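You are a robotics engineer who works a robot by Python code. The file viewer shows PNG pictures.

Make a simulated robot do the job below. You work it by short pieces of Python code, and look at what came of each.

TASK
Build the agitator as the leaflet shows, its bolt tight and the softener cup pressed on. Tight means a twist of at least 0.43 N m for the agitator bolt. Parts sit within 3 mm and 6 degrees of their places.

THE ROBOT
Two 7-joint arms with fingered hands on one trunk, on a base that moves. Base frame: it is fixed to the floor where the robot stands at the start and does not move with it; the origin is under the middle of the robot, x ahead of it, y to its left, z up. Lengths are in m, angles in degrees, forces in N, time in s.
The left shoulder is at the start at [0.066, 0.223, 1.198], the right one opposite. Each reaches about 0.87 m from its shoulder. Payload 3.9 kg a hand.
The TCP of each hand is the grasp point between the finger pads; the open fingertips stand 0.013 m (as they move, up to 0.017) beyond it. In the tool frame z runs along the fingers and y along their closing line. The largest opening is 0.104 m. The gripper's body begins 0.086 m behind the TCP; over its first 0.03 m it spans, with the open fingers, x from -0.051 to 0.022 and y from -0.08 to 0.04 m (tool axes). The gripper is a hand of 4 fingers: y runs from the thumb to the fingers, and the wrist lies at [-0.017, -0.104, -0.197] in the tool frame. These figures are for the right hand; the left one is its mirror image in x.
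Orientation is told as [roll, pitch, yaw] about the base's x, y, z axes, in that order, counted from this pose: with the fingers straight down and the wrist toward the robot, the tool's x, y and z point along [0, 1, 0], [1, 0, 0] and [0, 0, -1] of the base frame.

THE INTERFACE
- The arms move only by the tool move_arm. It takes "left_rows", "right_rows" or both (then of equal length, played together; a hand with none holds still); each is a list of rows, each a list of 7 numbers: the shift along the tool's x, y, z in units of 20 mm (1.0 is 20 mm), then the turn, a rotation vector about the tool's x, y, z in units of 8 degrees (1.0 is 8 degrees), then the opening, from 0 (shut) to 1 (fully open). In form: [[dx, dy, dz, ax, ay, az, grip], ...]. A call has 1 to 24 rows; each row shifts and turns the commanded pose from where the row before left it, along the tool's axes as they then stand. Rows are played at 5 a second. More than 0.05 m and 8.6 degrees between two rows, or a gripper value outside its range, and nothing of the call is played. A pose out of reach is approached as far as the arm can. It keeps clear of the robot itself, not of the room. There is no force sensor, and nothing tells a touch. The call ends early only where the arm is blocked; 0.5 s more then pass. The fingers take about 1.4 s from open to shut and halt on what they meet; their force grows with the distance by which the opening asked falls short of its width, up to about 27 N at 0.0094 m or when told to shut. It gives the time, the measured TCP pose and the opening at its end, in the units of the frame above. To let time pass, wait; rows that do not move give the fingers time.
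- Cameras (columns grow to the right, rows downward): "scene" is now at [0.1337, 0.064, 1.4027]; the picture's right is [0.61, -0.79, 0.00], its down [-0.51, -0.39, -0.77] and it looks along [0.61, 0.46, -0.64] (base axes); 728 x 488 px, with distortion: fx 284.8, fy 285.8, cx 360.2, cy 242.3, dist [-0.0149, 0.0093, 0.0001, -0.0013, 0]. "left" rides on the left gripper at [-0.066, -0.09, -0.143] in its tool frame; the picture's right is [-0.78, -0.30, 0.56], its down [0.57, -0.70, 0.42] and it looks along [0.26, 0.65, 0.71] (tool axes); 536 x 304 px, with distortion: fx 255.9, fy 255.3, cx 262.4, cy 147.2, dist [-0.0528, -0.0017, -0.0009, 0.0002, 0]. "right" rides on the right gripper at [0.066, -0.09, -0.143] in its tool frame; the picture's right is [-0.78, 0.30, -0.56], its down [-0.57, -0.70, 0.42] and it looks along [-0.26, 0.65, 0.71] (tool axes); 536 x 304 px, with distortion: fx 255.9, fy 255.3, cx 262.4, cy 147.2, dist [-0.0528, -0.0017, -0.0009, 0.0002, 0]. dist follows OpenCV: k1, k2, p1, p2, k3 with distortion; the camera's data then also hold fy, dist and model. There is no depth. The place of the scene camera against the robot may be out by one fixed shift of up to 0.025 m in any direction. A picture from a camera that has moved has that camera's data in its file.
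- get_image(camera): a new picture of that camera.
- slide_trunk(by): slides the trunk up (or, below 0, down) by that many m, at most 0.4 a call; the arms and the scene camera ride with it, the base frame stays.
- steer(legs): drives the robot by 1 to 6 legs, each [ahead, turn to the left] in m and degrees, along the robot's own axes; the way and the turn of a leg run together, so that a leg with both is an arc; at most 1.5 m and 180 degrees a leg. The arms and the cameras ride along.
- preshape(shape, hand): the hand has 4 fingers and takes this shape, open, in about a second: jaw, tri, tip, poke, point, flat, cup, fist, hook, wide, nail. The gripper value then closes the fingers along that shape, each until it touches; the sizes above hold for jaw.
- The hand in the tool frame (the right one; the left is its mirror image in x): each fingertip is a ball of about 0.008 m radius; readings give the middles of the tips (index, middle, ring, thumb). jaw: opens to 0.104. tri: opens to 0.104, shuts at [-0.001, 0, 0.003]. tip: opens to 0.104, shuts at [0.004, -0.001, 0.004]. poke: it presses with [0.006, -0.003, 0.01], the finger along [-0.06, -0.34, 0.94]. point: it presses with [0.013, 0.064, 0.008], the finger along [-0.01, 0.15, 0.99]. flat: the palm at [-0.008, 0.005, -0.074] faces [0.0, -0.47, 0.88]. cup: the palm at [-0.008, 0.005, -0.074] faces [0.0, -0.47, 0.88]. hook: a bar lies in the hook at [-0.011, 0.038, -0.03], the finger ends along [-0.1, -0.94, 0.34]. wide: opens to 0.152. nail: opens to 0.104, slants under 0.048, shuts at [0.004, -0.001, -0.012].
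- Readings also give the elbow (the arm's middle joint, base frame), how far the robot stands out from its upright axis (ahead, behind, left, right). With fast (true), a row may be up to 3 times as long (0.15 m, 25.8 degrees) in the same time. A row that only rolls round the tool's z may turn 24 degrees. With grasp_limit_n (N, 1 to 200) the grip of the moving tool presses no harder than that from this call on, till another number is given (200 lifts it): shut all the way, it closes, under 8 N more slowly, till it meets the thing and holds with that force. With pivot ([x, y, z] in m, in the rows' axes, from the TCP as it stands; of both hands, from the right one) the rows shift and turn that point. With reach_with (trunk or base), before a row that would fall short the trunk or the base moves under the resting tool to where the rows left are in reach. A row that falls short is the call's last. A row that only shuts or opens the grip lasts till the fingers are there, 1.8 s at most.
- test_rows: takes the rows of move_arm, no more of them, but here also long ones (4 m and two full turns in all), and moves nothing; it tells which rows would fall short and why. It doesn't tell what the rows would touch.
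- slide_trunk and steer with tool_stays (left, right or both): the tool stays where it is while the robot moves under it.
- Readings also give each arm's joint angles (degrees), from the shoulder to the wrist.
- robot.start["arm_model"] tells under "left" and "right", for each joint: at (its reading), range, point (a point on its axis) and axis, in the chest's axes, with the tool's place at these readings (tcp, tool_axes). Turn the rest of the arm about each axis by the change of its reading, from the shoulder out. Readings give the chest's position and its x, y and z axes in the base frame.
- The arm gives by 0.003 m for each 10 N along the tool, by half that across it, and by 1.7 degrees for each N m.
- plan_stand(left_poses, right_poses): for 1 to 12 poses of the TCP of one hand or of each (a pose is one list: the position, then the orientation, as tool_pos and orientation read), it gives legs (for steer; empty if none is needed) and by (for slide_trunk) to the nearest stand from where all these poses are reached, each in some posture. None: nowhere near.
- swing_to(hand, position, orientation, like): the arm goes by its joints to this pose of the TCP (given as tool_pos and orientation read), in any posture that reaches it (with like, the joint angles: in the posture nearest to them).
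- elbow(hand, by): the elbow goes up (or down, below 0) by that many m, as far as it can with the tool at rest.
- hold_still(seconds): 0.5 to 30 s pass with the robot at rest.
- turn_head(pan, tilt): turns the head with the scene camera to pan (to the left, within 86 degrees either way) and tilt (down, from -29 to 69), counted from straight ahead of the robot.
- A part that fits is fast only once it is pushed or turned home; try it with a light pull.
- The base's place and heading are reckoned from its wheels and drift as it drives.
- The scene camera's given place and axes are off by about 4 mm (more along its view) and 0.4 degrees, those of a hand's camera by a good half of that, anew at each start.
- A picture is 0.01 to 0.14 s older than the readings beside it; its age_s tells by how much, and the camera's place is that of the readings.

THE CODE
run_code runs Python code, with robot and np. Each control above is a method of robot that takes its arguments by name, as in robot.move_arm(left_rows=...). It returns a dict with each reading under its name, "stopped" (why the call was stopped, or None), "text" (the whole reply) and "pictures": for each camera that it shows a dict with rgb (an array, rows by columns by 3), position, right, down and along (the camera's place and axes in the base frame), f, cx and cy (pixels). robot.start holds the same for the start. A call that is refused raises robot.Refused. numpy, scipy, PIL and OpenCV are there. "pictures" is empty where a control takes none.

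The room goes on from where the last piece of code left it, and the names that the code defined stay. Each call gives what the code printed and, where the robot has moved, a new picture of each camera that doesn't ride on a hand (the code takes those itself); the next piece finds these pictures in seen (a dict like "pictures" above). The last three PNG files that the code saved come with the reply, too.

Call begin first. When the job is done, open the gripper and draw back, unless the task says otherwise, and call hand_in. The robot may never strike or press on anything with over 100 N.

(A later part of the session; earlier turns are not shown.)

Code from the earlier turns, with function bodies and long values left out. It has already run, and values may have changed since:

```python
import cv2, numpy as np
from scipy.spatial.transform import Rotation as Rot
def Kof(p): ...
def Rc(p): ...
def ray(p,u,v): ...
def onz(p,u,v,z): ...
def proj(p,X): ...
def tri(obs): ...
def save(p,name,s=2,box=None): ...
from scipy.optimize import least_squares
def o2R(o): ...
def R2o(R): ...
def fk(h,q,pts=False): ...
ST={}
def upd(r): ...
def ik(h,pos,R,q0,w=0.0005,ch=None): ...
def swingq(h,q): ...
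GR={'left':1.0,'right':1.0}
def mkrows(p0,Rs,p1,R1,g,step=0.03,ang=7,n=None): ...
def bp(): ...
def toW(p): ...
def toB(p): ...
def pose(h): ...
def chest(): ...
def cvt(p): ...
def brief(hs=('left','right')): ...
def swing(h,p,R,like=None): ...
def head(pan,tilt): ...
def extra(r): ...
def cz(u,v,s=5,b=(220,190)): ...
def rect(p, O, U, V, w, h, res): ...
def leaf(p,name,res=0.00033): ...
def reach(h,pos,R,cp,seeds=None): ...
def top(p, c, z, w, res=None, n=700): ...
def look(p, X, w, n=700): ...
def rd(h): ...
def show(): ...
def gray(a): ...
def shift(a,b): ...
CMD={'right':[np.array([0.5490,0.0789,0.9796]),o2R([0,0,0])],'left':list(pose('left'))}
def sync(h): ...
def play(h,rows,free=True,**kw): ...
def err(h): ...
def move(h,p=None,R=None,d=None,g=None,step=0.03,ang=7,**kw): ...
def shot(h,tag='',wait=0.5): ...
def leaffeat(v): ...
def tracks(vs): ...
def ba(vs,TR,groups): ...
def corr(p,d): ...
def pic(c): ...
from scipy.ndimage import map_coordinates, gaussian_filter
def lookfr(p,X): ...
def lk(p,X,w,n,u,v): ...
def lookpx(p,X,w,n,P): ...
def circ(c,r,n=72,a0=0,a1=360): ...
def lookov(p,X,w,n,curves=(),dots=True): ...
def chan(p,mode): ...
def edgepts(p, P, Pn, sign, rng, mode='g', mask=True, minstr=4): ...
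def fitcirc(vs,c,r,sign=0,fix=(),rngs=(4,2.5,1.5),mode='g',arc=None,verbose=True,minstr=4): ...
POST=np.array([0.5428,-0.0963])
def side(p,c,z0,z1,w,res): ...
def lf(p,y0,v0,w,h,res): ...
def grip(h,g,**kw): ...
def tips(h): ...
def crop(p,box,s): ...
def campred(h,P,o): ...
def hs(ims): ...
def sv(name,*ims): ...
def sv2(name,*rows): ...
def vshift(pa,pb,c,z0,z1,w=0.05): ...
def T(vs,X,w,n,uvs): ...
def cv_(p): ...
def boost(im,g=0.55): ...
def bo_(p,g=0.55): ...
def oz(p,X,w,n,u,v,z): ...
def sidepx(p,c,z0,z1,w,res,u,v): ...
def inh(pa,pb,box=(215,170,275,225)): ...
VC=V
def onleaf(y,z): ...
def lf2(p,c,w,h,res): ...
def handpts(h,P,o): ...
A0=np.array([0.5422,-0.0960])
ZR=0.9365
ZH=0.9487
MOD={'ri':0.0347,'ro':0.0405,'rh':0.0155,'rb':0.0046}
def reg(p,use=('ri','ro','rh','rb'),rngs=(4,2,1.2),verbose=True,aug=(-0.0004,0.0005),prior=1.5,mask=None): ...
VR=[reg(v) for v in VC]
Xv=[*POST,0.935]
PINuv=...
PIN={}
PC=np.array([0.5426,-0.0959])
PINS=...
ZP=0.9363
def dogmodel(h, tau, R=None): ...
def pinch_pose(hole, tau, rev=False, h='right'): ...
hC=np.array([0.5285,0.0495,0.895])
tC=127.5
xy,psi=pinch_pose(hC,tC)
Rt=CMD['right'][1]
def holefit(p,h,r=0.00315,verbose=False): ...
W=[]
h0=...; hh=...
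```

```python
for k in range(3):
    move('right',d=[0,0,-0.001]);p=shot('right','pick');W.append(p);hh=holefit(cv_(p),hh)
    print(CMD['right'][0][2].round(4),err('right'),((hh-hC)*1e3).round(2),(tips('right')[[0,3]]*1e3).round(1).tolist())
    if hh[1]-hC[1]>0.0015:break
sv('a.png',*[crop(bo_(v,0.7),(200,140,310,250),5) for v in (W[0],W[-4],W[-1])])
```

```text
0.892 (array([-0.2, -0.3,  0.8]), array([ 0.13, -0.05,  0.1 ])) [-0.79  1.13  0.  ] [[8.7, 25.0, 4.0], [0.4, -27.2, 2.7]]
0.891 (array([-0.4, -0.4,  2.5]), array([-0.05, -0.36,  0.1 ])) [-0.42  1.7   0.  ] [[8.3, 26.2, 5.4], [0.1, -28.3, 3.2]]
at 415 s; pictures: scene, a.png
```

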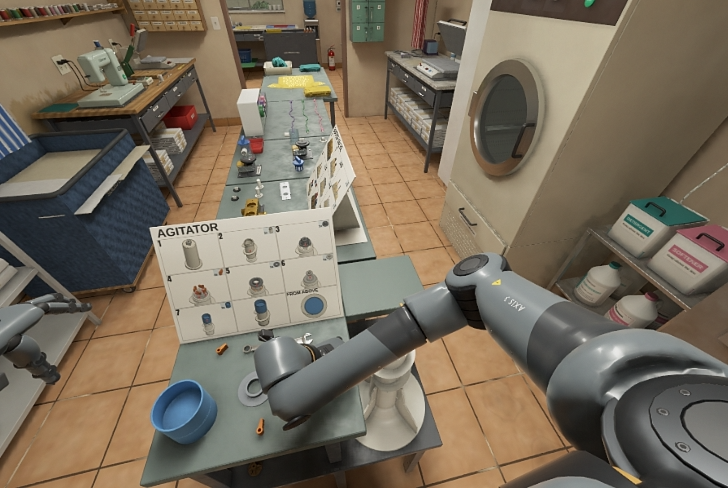

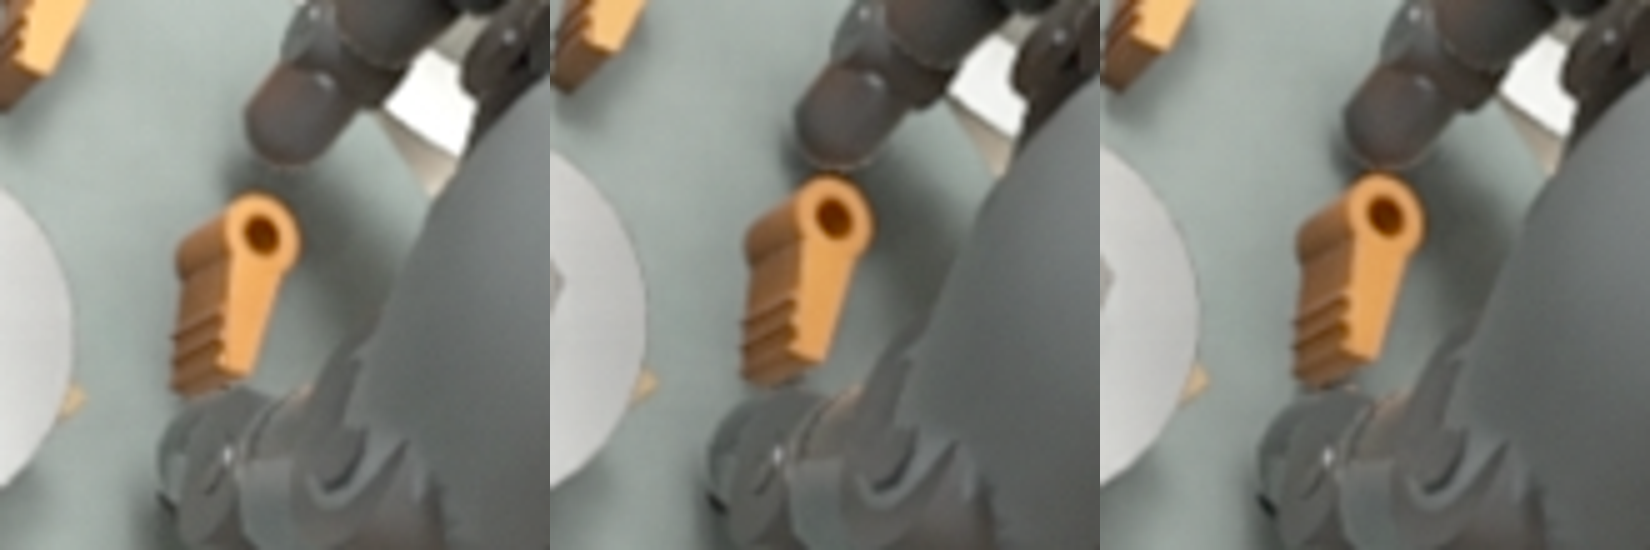

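```python
move('right',[*(xy+[-0.0009,-0.0005]),0.8985])
p0=shot('right','pick');hh=holefit(cv_(p0),hC);Rt=CMD['right'][1];print('hole in tool',Rt.T@(hh-CMD['right'][0])*1e3)
grip('right',0.0,grasp_limit_n=3);upd(robot.hold_still(seconds=1.0));p1=shot('right','pick');print(ST['right_finger_gap'],(tips('right')[[0,3]]*1e3).round(1).tolist())
hh=holefit(cv_(p1),hh);print('hole in tool',Rt.T@(hh-CMD['right'][0])*1e3)
move('right',d=[0,0,0.012],step=0.004);p2=shot('right','pick');print(ST['right_finger_gap'],(tips('right')[[0,3]]*1e3).round(1).tolist())
sv('a.png',*[crop(bo_(v,0.7),(200,140,310,250),5) for v in (p0,p1,p2)])
```

```text
hole in tool [6.5326 5.7004 3.5   ]
0.0185 [[7.9, 15.4, 4.9], [0.3, -21.4, 3.2]]
hole in tool [7.7512 5.4435 3.5   ]
0.0185 [[7.9, 15.4, 4.9], [0.3, -21.4, 3.2]]
at 420 s; pictures: scene, a.png
```

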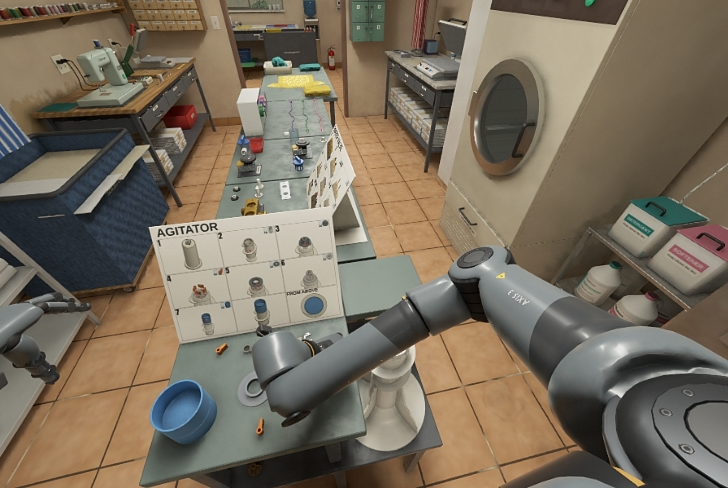

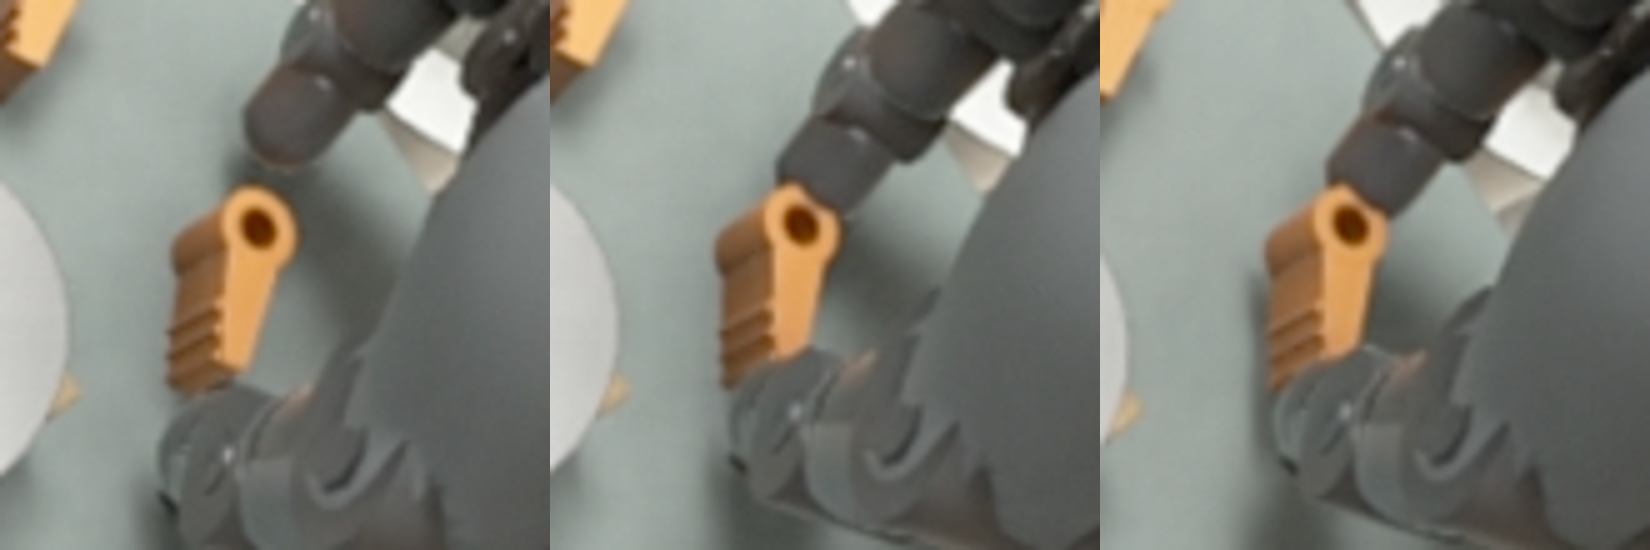

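```python
def dogpts():
    t=np.radians(np.linspace(0,360,40,endpoint=False));boss=np.c_[6.1*np.cos(t),6.1*np.sin(t)]
    poly=np.array([[4.3,4.4],[21.2,2.1],[21.2,-2.9],[4.3,-4.4]]);tail=np.vstack([np.linspace(poly[i],poly[(i+1)%4],12,endpoint=False) for i in range(4)])
    zs=np.linspace(0,-14,11)
    return [np.array([[*q,z] for q in a for z in zs])*1e-3 for a in(boss,tail)]
DP=dogpts()
def dogR(x): return Rot.from_euler('z',x[3],degrees=True).as_matrix()@Rot.from_euler('xy',x[4:6],degrees=True).as_matrix()
def dogW(x,P): return x[:3]+P@dogR(x).T
def dogcurves(x):
    a,b=dogmodel([0,0,0],0);return [dogW(x,a),dogW(x,b)]
def silh(p,x):
    UV=[proj(p,dogW(x,P)) for P in DP];allP=np.vstack(DP);alluv=np.vstack(UV);o=alluv.min(0)-3;s=12
    m=np.zeros((int((alluv[:,1].max()-o[1]+3)*s),int((alluv[:,0].max()-o[0]+3)*s)),'u1')
    for uv in UV: cv2.fillConvexPoly(m,cv2.convexHull(((uv-o)*s).round().astype('i4')),255)
    c=max(cv2.findContours(m,cv2.RETR_EXTERNAL,cv2.CHAIN_APPROX_NONE)[0],key=len)[:,0,:]/s+o
    tg=np.roll(c,-8,0)-np.roll(c,8,0);n=np.c_[-tg[:,1],tg[:,0]];n/=np.linalg.norm(n,axis=1)[:,None]
    if ((c-c.mean(0))*n).sum()<0:n=-n
    idx=np.arange(0,len(c),10);k=np.linalg.norm(c[idx,None]-alluv[None],axis=2).argmin(1)
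    return allP[k],n[idx]
def dogfit(vs,x0,sig=(3,3,3,8,6,6),holes=None,rngs=(3,2,1.5,1.2),dark=None,fixsig=None):
    x=np.array(x0,float);x0=x.copy();sc=np.array([1e-3,1e-3,1e-3,1,1,1]);nv=len(vs);bias=np.zeros(nv)
    for rng in rngs:
        D=[]
        for j,p in enumerate(vs):
            P,n=silh(p,x);uv=proj(p,dogW(x,P));a=p['rgb'].astype('f4');G=gaussian_filter(a[...,0]-0.5*a[...,1]-0.5*a[...,2],0.4);L=a.mean(2)
            s=np.arange(-rng-.5,rng+.51,0.1);xs=uv[:,None]+s[None,:,None]*n[:,None];val=map_coordinates(G,[xs[...,1],xs[...,0]],order=3)
            g=val[:,:-10]-val[:,10:];k=g.argmax(1);e=uv+s[5:-5][k][:,None]*n;o=e+2.0*n
            ok=(g.max(1)>6)&(k>0)&(k<g.shape[1]-1)&(map_coordinates(G,[o[:,1],o[:,0]],order=1)<22)
            if 'occ' in p: ok&=map_coordinates(p['occ'],[uv[:,1],uv[:,0]],order=0)==0
            hc=None
            if holes is None or holes[j]:
                try: hc=proj(p,holefit(p,x[:3]))
                except Exception: pass
            D.append((p,P[ok],n[ok],e[ok],hc))
        def f(y):
            z=x0+y[:6]*sc;r=[y[:6]/sig,y[6:]/0.3]
            for j,(p,P,n,e,hc) in enumerate(D):
                r.append((((proj(p,dogW(z,P))-e)*n).sum(1)+y[6+j])/0.45)
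                if hc is not None: r.append((proj(p,z[:3])-hc)/0.15)
            return np.concatenate(r)
        s=least_squares(f,np.r_[(x-x0)/sc,bias],loss='cauchy',f_scale=1.5);x=x0+s.x[:6]*sc;bias=s.x[6:]
    cov=np.linalg.inv(s.jac.T@s.jac)
    print('dog',x[:3].round(4),x[3:].round(1),'sd',np.sqrt(np.diag(cov))[:6].round(1),'n',[len(d[1]) for d in D],'bias',bias.round(2),'med',np.median(np.abs(s.fun)).round(2))
    return x
def occ(p,h='right',pad=1.5,tipsxyz=None):
    # finger mask from dark, unsaturated pixels near the hand's tips
    m=np.zeros(p['rgb'].shape[:2],'u1');P,R=CMD[h] if 'held' not in p else p['held']
    T=tipsxyz if tipsxyz is not None else tips(h)[[0,3]]
    for t,out in zip(T,(1,-1)):
        for k in np.linspace(0,1,8):
            X=P+R@(t+k*np.array([0,out*0.022,-0.035]));uv=proj(p,X);rr=256*(0.008+0.003*min(1,3*k))/np.linalg.norm(X-p['position'])
            cv2.circle(m,tuple(int(round(a)) for a in uv),int(rr+pad),1,-1)
    p['occ']=m;return p
xg=dogfit([cv_(p0)],[*hh[:2],0.895,tC,0,0],sig=(3,3,.01,8,.1,.1))
c1=occ(cv_(p2));xh=dogfit([c1],[xg[0],xg[1],0.907,*xg[3:]],sig=(3,3,.5,8,5,5))
sv('a.png',lookov(bo_(cv_(p0),.7),xg[:3],0.06,600,dogcurves(xg)),lookov(bo_(c1,.7),xh[:3],0.06,600,dogcurves(xh)))
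def intool(x,h='right'):
    P,R=CMD[h];return R.T@(x[:3]-P),R.T@dogR(x)
def fromtool(d,h='right'):
    P,R=CMD[h];M=R@d[1];z,y,xx=Rot.from_matrix(M).as_euler('ZYX',degrees=True);return np.r_[P+R@d[0],z,xx,y]
DH=intool(xh);print(DH[0])
move('right',[*CMD['right'][0][:2],0.99],step=0.015)
psi=CMD_psi=R2o(CMD['right'][1])[2]+181-xh[3];print(psi)
tgt=np.r_[PINS['left'],0.975]-o2R([0,0,psi])@DH[0]
move('right',[*tgt[:2],0.99],[0,0,psi],step=0.02);move('right',tgt,step=0.01);print(err('right'),ST['right_finger_gap']);brief(['right'])
move('left',[0.58,0.25,1.08],[0,-30,-70]);move('left',[0.61,0.075,1.01],[0,-30,-62])
pr=shot('right','ins');pl=shot('left','ins',0)
x=fromtool(DH);print(x)
sv('b.png',lookov(bo_(pr,.7),[*PINS['left'],0.955],0.1,700,dogcurves(x)),lookov(bo_(pl,.7),[*PINS['left'],0.955],0.1,700,dogcurves(x)))
```

```text
dog [0.5276 0.0501 0.895 ] [126.5  -0.   -0. ] sd [0.1 0.1 0.  0.4 0.1 0.1] n [119] bias [0.15] med 0.32
dog [0.5287 0.051  0.9069] [131.8  -1.5  -3.8] sd [0.1 0.4 0.5 0.7 1.1 1.2] n [77] bias [0.09] med 0.23
[0.0078 0.0054 0.0036]
-14.518494824815136
(array([-0.4, -0.8, -1.8]), array([ 0.19, -0.05,  0.22])) 0.0184
t 424.9 stop None base [0.0823 0.0626] 7.5 chestz 1.3652
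  right [ 0.542  -0.0783  0.9768] [  0.2   0.  -14.3] gap 0.0184 tip q [64.0, 73.6, -111.2, 133.7, 12.0, -72.0, 125.8] elb [ 0.38 -0.36  1.36]
[   0.5496   -0.0713    0.975  -179.       -1.4731   -3.8186]
at 430 s; pictures: scene, a.png, b.png
```

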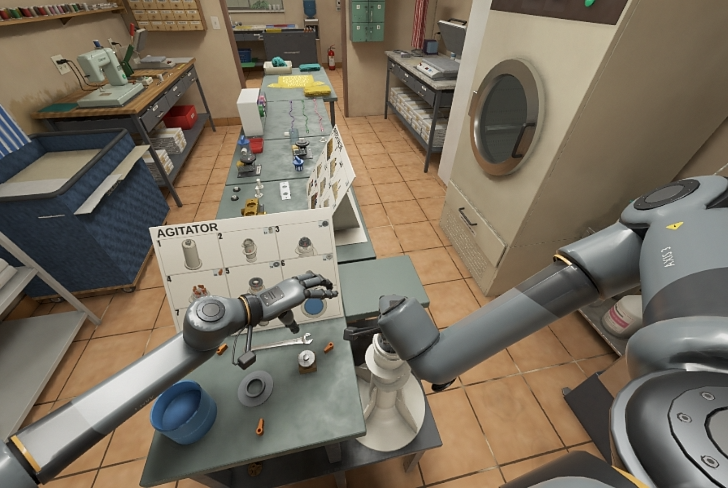

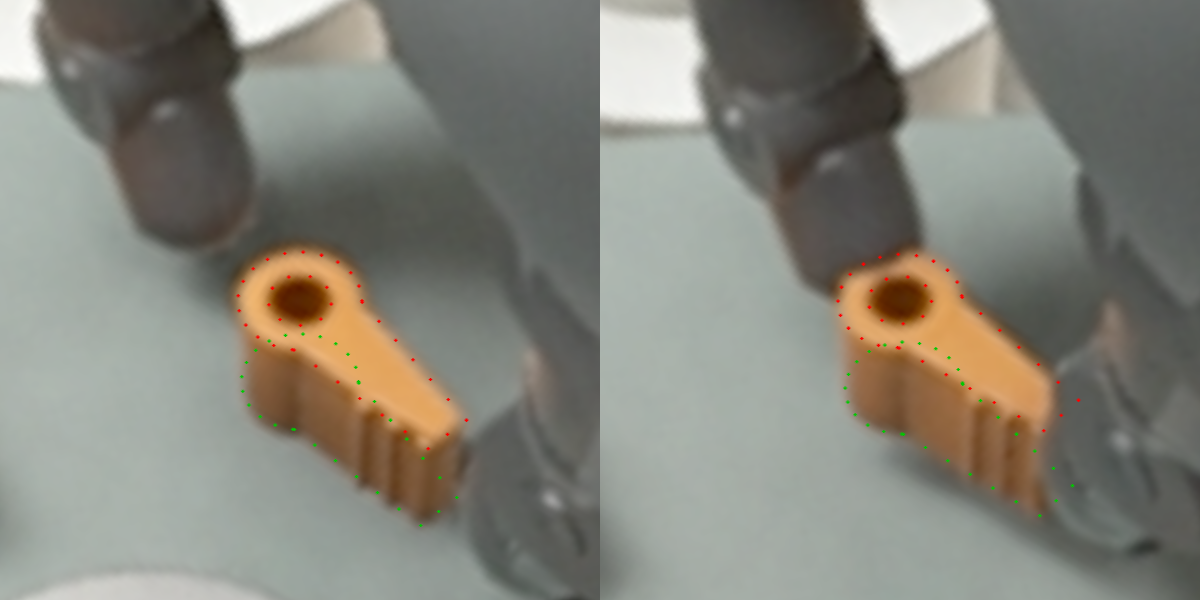

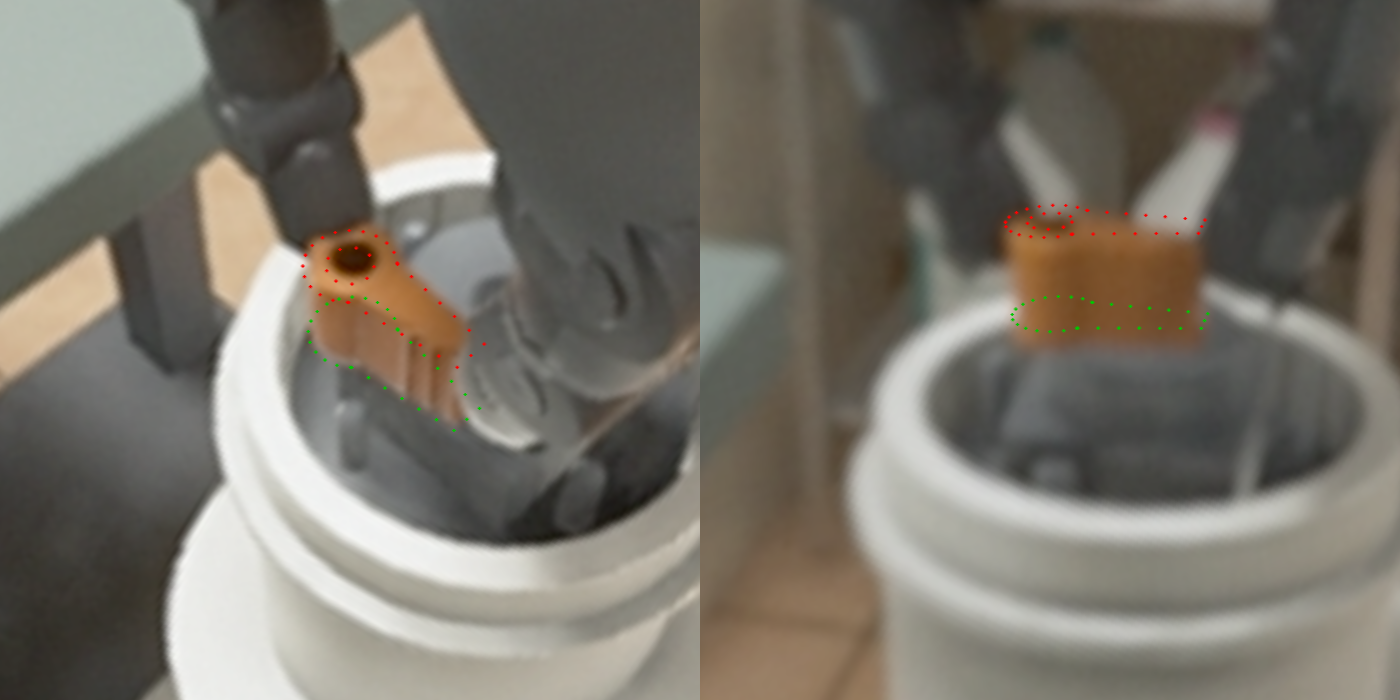

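```python
AUGO=(0.0001,0.0009)
def handmask(p,h='right'):
    q=occ(dict(p),h,pad=4);m=1-q['occ']
    if p['hand']==h:
        G=p['rgb'].mean(2)
    return m
def regrim(p,h='right',verbose=True): return reg(p,use=('ri','ro'),aug=AUGO,mask=handmask(p,h),verbose=verbose,prior=1.2)
def reg2(p,use=('ri','rn'),rngs=(3,2,1.2),mask=None,prior=1.2,verbose=True):
    # camera shift from the white rim only (inner edge, and outer edge on the far side)
    q=dict(p);C0=np.array(p['position']);x=np.zeros(4);c=np.r_[A0+AUGO,ZR];b=np.degrees(np.arctan2(*(A0-C0[:2])[::-1]))
    spec=[(0.0349,+1,0,355,72),(0.0402,-1,-70,70,36)]
    cur=lambda s,x,dr=0:circ(c,s[0]+dr,s[4],b+s[2],b+s[3])-x[:3]*1e-3
    L=p['rgb'].astype('f4').mean(2)
    for rng in rngs:
        D=[]
        for s in spec:
            e,n,ok,st=edgepts(p,cur(s,x),cur(s,x,1e-3),s[1],rng,minstr=10)
            o=e+s[1]*1.5*n;br=map_coordinates(L,[o[:,1],o[:,0]],order=1);ok&=br>0.7*np.percentile(br,75)
            if mask is not None:
                ee=np.clip(e.round().astype(int),0,[535,303]);ok&=mask[ee[:,1],ee[:,0]]>0
            D.append((s,e,n,ok))
        f=lambda x:np.concatenate([(((proj(p,cur(s,x))-e)*n).sum(1)-s[1]*x[3])[ok]/0.3 for s,e,n,ok in D]+[x[:3]/prior,[(x[3]-0.3)/0.3]])
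        r=least_squares(f,x,loss='cauchy',f_scale=1.5);x=r.x
    q['position']=C0+x[:3]*1e-3
    if verbose:print('reg',p['hand'],x.round(2),[int(d[3].sum()) for d in D],np.median(np.abs(r.fun)).round(2))
    return q
def pinpts(k): return np.vstack([circ([*PINS[k],ZP-0.002],0.0023,10),[[*PINS[k],ZP]],circ([*PINS[k],0.9225],0.0023,8)])
def meas(k,x,h='right',o='left',w=0.07,name='a.png',sig=(3,3,3,5,4,4)):
    a=shot(h,'ins');b=shot(o,'ins',0) if o else None
    vs=[reg2(v,mask=handmask(v,h)) for v in(a,b) if v is not None]
    for v in vs: occ(v,h)
    x=dogfit(vs,x,sig=sig,holes=[True,False])
    bot=dogW(x,np.array([[0,0,-0.014]]))[0];print('bottom of hole - pin top (mm)',((bot-np.r_[PINS[k],ZP])*1e3).round(1))
    sv(name,*[lookov(bo_(v,.6),[*PINS[k],0.943],w,750,dogcurves(x)+[pinpts(k),circ([*(A0+AUGO),ZR],0.0349,48)]) for v in vs])
    return x,bot,vs
move('right',d=[0,0,-0.019],step=0.005)
x,bot,vs=meas('left',fromtool(DH)-[0,0,.001,0,0,0])
```

```text
reg right [ 0.45  0.17 -0.61  0.57] [20, 4] 0.24
reg left [ 1.81 -0.55 -0.51  0.25] [26, 2] 0.34
dog [ 0.5516 -0.0724  0.9529] [-179.8   -2.6   -5.1] sd [0.2 0.2 0.2 0.6 1.2 0.8] n [75, 70] bias [0.18 0.42] med 0.49
bottom of hole - pin top (mm) [ 0.8 -0.5  2.6]
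at 432 s; pictures: scene, a.png
```

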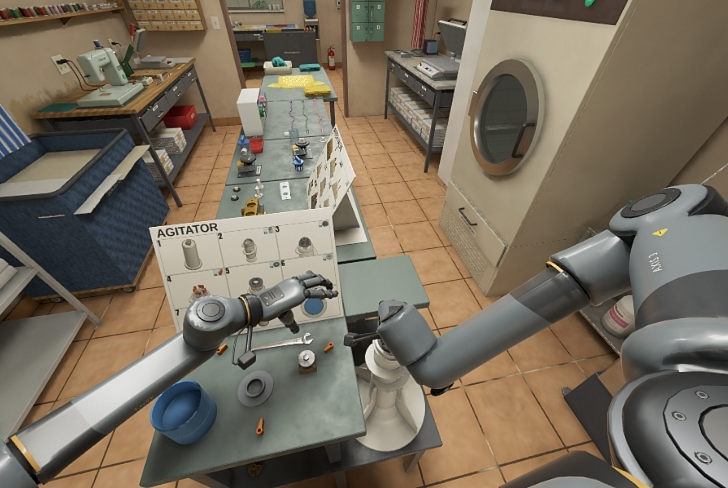

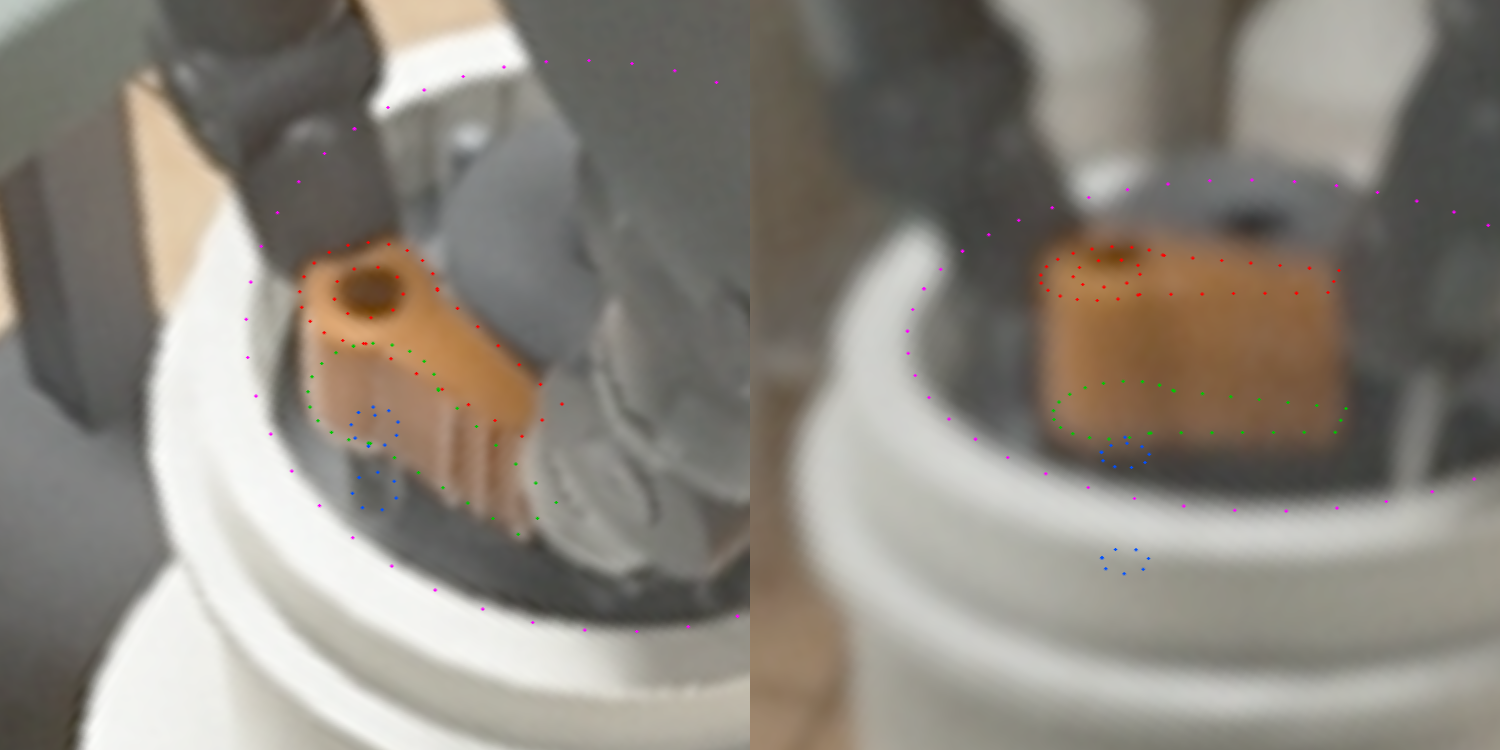

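```python
move('right',d=[-0.0006,0.0004,0])
DBOX=(228,172,268,222)
def dsh(pa,pb):
    f=lambda p:np.dstack([np.clip(crop(p,DBOX,4).astype('f4')@np.array([1,-.5,-.5],'f4'),0,60)*4]*3).astype('u1')
    return shift(f(pa),f(pb))/4
pref=shot('right','ins');seq=[pref]
for k in range(4):
    move('right',d=[0,0,-0.0017]);p=shot('right','ins');seq.append(p);s=dsh(pref,p)
    q=reg2(cv_(p),mask=handmask(cv_(p)),verbose=False,prior=2)
    print(CMD['right'][0][2].round(4),err('right')[0],s.round(2),((q['position']-cv_(p)['position'])*1e3).round(1))
    if np.linalg.norm(s)>0.8:break
pl=shot('left','ins',0)
sv2('a.png',[crop(bo_(v,0.7),(205,150,295,240),3.5) for v in seq],[lookov(bo_(pl,.6),[*PINS['left'],0.943],0.07,500)])
```

```text
0.9579 [ 0.1 -0.5 -0.7] [ 0.02 -0.02] [ 0.7 -0.8 -0.7]
0.9562 [ 1.3 -0.6 -1.2] [0.01 0.02] [ 0.9  0.  -0.6]
0.9545 [ 1.1 -0.1  0. ] [0.35 0.03] [ 1. -0. -1.]
0.9528 [-0.1  0.1 -0.6] [ 0.46 -0.12] [ 0.5  0.1 -0.4]
at 437 s; pictures: scene, a.png
```

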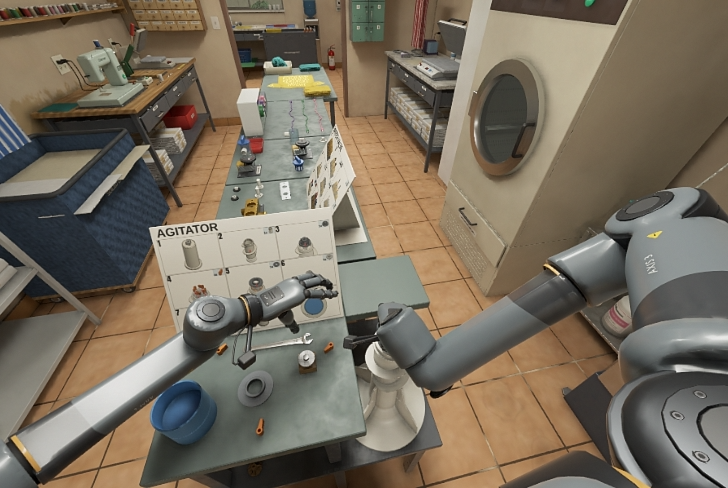

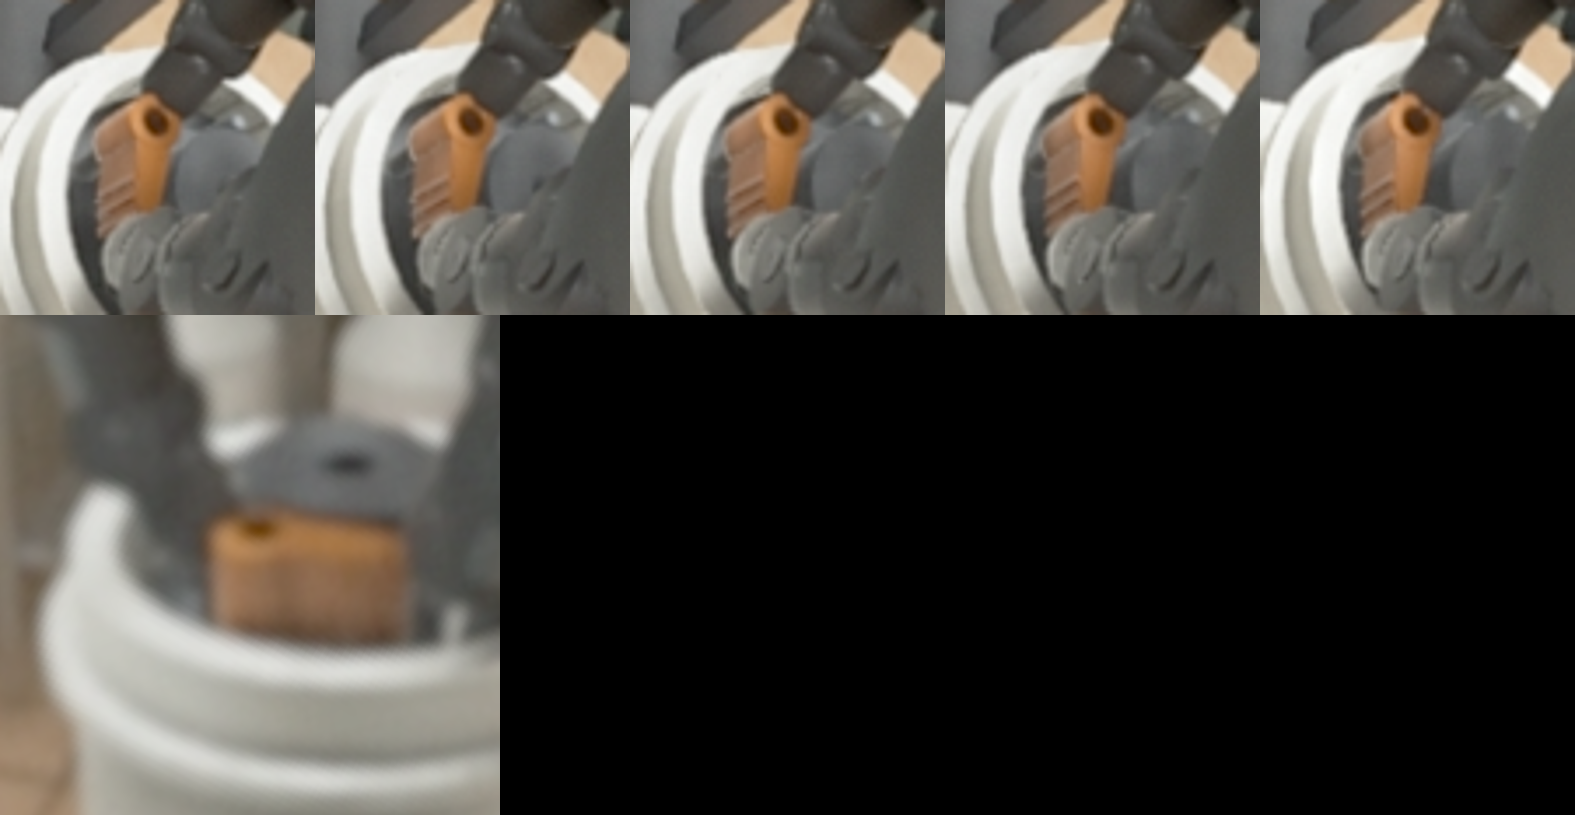

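```python
for k in range(2):
    move('right',d=[0,0,-0.0016]);p=shot('right','ins');seq.append(p);s=dsh(pref,p)
    q=reg2(cv_(p),mask=handmask(cv_(p)),verbose=False,prior=2)
    print(CMD['right'][0][2].round(4),err('right')[0],s.round(2),((q['position']-cv_(p)['position'])*1e3).round(1))
x,bot,vs=meas('left',x+[-0.0006,0.0004,-0.009,0,0,0])
```

```text
0.9512 [ 0.9 -1.7  1.2] [ 0.25 -0.12] [ 0.5 -0.9 -0.8]
0.9496 [-0.5 -2.1 -1. ] [ 0.36 -0.44] [ 0.5 -0.8 -0.5]
reg right [-0.84 -1.14 -0.28  0.51] [15, 3] 0.33
reg left [ 2.07 -3.02 -1.9   0.37] [20, 5] 0.48
dog [ 0.5506 -0.0704  0.9465] [-182.     1.9   -8.2] sd [0.3 0.2 0.3 0.7 1.6 1.3] n [65, 48] bias [ 0.35 -0.48] med 0.53
bottom of hole - pin top (mm) [-1.   0.4 -3.6]
at 439 s; pictures: scene, a.png
```

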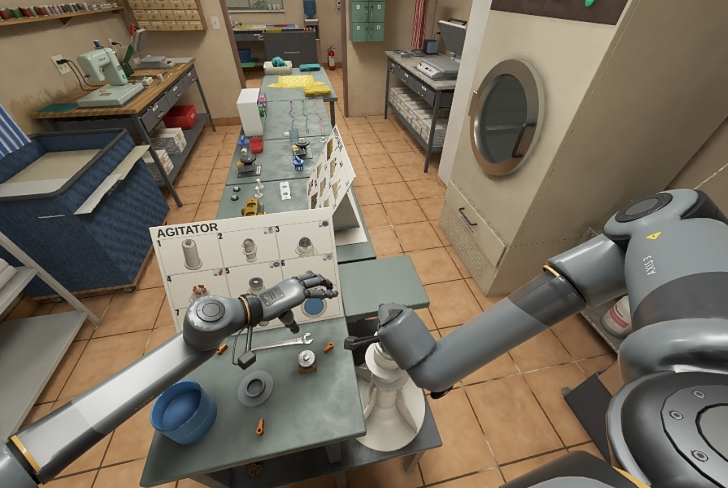

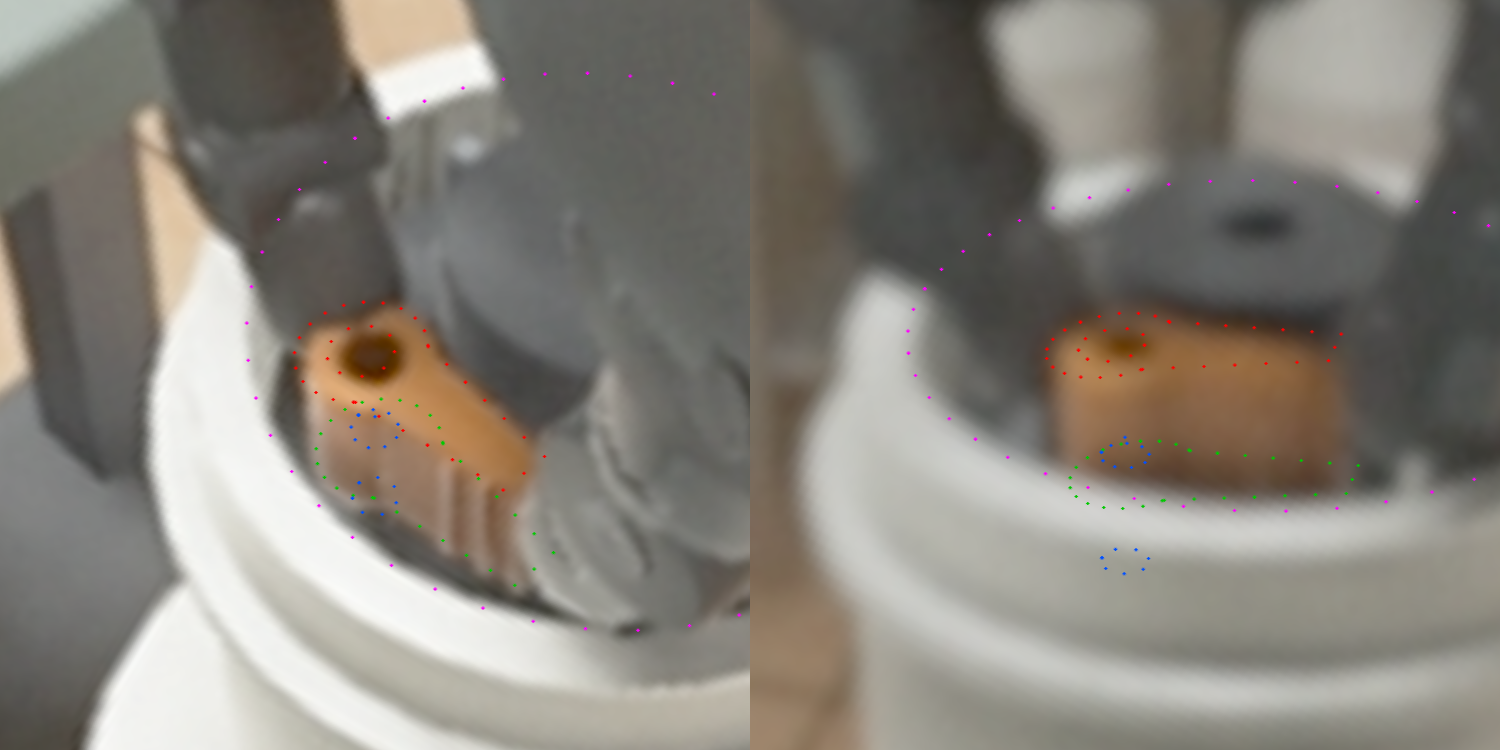

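```python
move('right',d=[0,0,0.0006]);grip('right',0.32);a=shot('right','ins');b=shot('left','ins',0)
move('right',d=[0,0,0.025],step=0.008);move('right',d=[0.01,-0.05,0]);c=shot('right','ins');d=shot('left','ins',0)
sv2('a.png',[lookov(bo_(v,.6),[*PINS['left'],0.94],0.08,600) for v in(a,b)],[lookov(bo_(v,.8),[*A0,0.94],0.1,600) for v in(c,d)])
```

```text
at 444 s; pictures: scene, a.png
```

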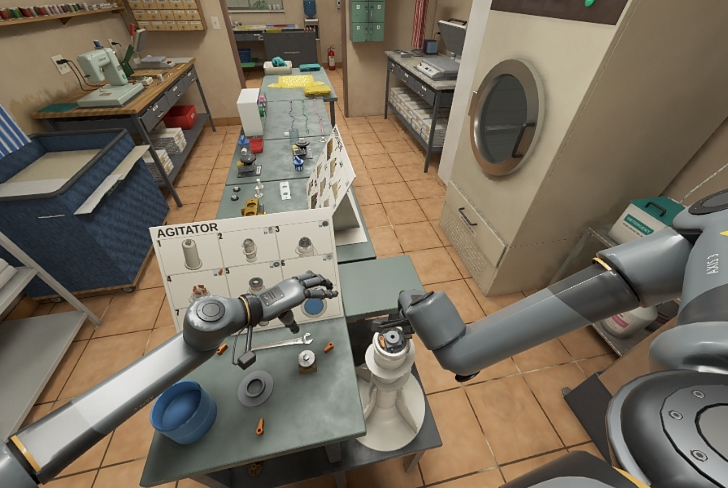

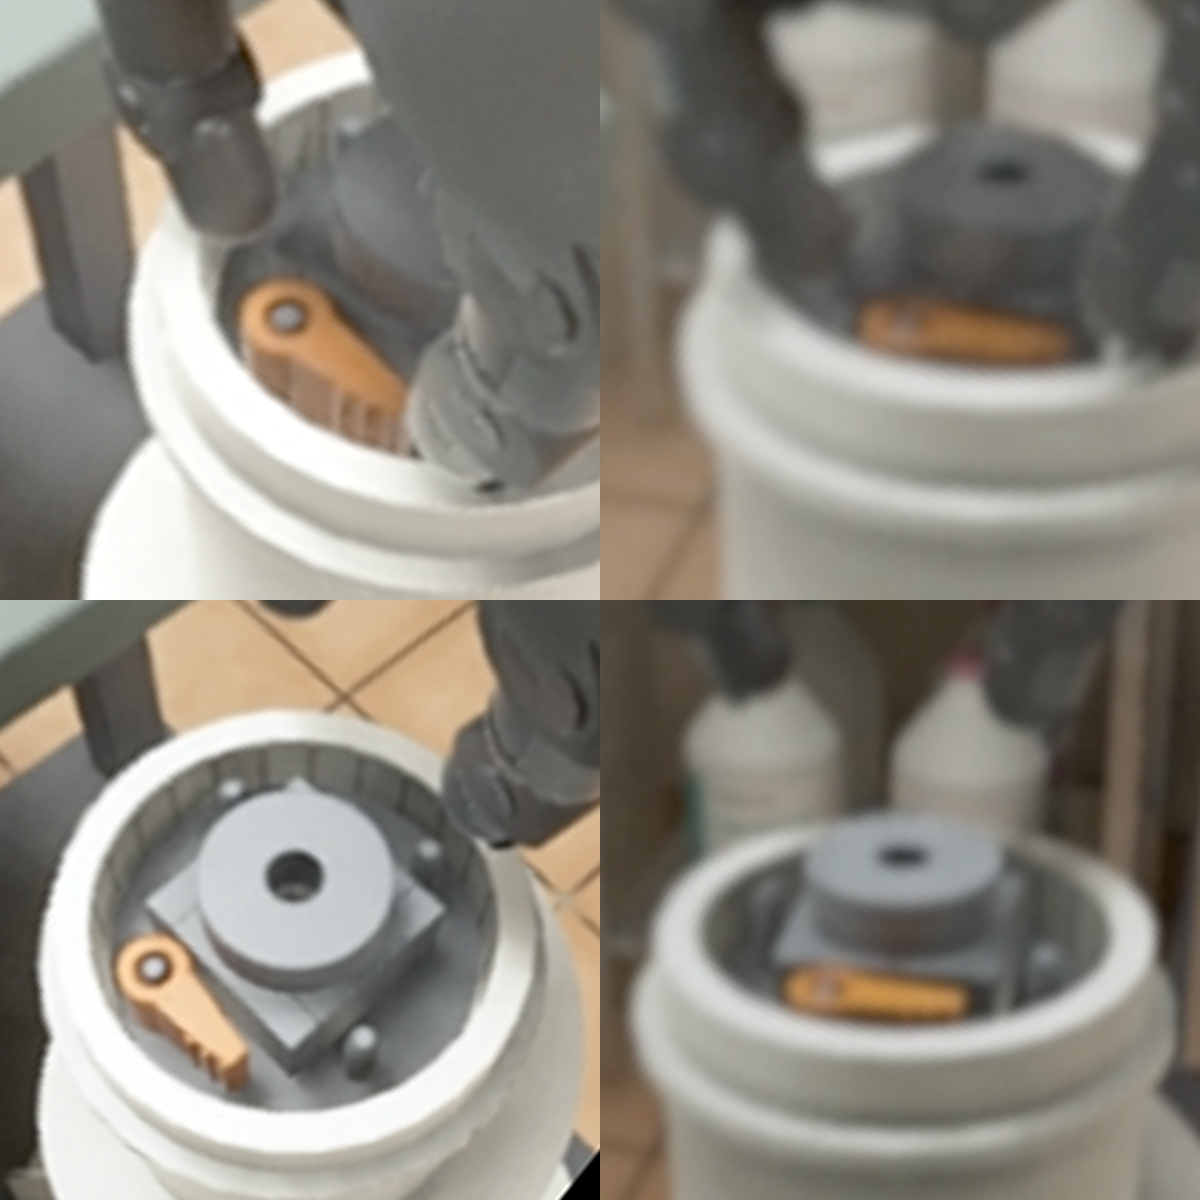

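```python
def topov(p,c,z,w,n,curves=()):
    im=top(p,c,z,w,n=n)[:n,:n].copy()
    for k,cv in enumerate(curves):
        col=[(255,0,0),(0,200,0),(0,80,255),(255,0,255),(255,200,0)][k%5]
        for X in np.atleast_2d(cv):
            X=p['position']+(X-p['position'])*(z-p['position'][2])/(X[2]-p['position'][2])
            u=(c[1]+w/2-X[1])/w*n-.5;v=(c[0]+w/2-X[0])/w*n-.5;cv2.circle(im,(int(u*4),int(v*4)),4,col,-1,cv2.LINE_AA,2)
    return im
move('left',[0.58,0.25,1.08],[0,-30,-70]);move('left',[0.56,0.52,1.10],[0,-15,0])
move('right',[0.61,-0.165,0.975],[0,0,0]);t=reg(shot('right','top'),aug=AUGO)
xd=dogfit([t],[*PINS['left'],0.9362,180,0,0],sig=(1,1,.3,8,.1,.1),holes=[False])
sv('a.png',topov(t,A0,0.9362,0.08,800,[dogmodel([*PINS['left'],0.9362],182.3)[0]]))
move('right',[0.58,-0.1,1.03]);
W=[]
for P,o in [([0.47,0.13,0.96],[0,0,0]),([0.44,0.14,0.96],[0,0,35]),([0.54,0.17,0.96],[0,0,10]),([0.60,0.22,0.96],[0,0,30])]:
    if not W: move('right',[P[0],P[1],1.03],o)
    move('right',P,o);W.append(shot('right','survey'))
brief(['right'])
sv2('b.png',[lookov(W[0],[0.43,0.212,0.89],0.06,400),lookov(W[1],[0.43,0.212,0.89],0.06,400),lookov(W[2],[0.62,0.322,0.89],0.06,400),lookov(W[3],[0.62,0.322,0.89],0.06,400)],[lookov(v,[0.515,0.23,0.885],0.11,400) for v in W])
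```

```text
reg [ 1.51  0.58 -0.48 -0.1  -0.05] along 0.71 res [('ri', 59, 0.08), ('ro', 26, -1.05), ('rh', 36, -0.1), ('rb', 24, -0.36)]
dog [ 0.5497 -0.0705  0.936 ] [183.5   0.    0. ] sd [0.1 0.1 0.4 0.3 0.1 0.1] n [124] bias [0.14] med 0.5
t 461.5 stop None base [0.0823 0.0626] 7.5 chestz 1.3677
  right [0.5997 0.2198 0.9586] [ 0.1 -0.2 30.2] gap 0.0339 tip q [79.3, 27.9, -109.8, 96.1, 28.1, -47.6, 99.0] elb [ 0.48 -0.15  1.33]
at 462 s; pictures: scene, a.png, b.png
```

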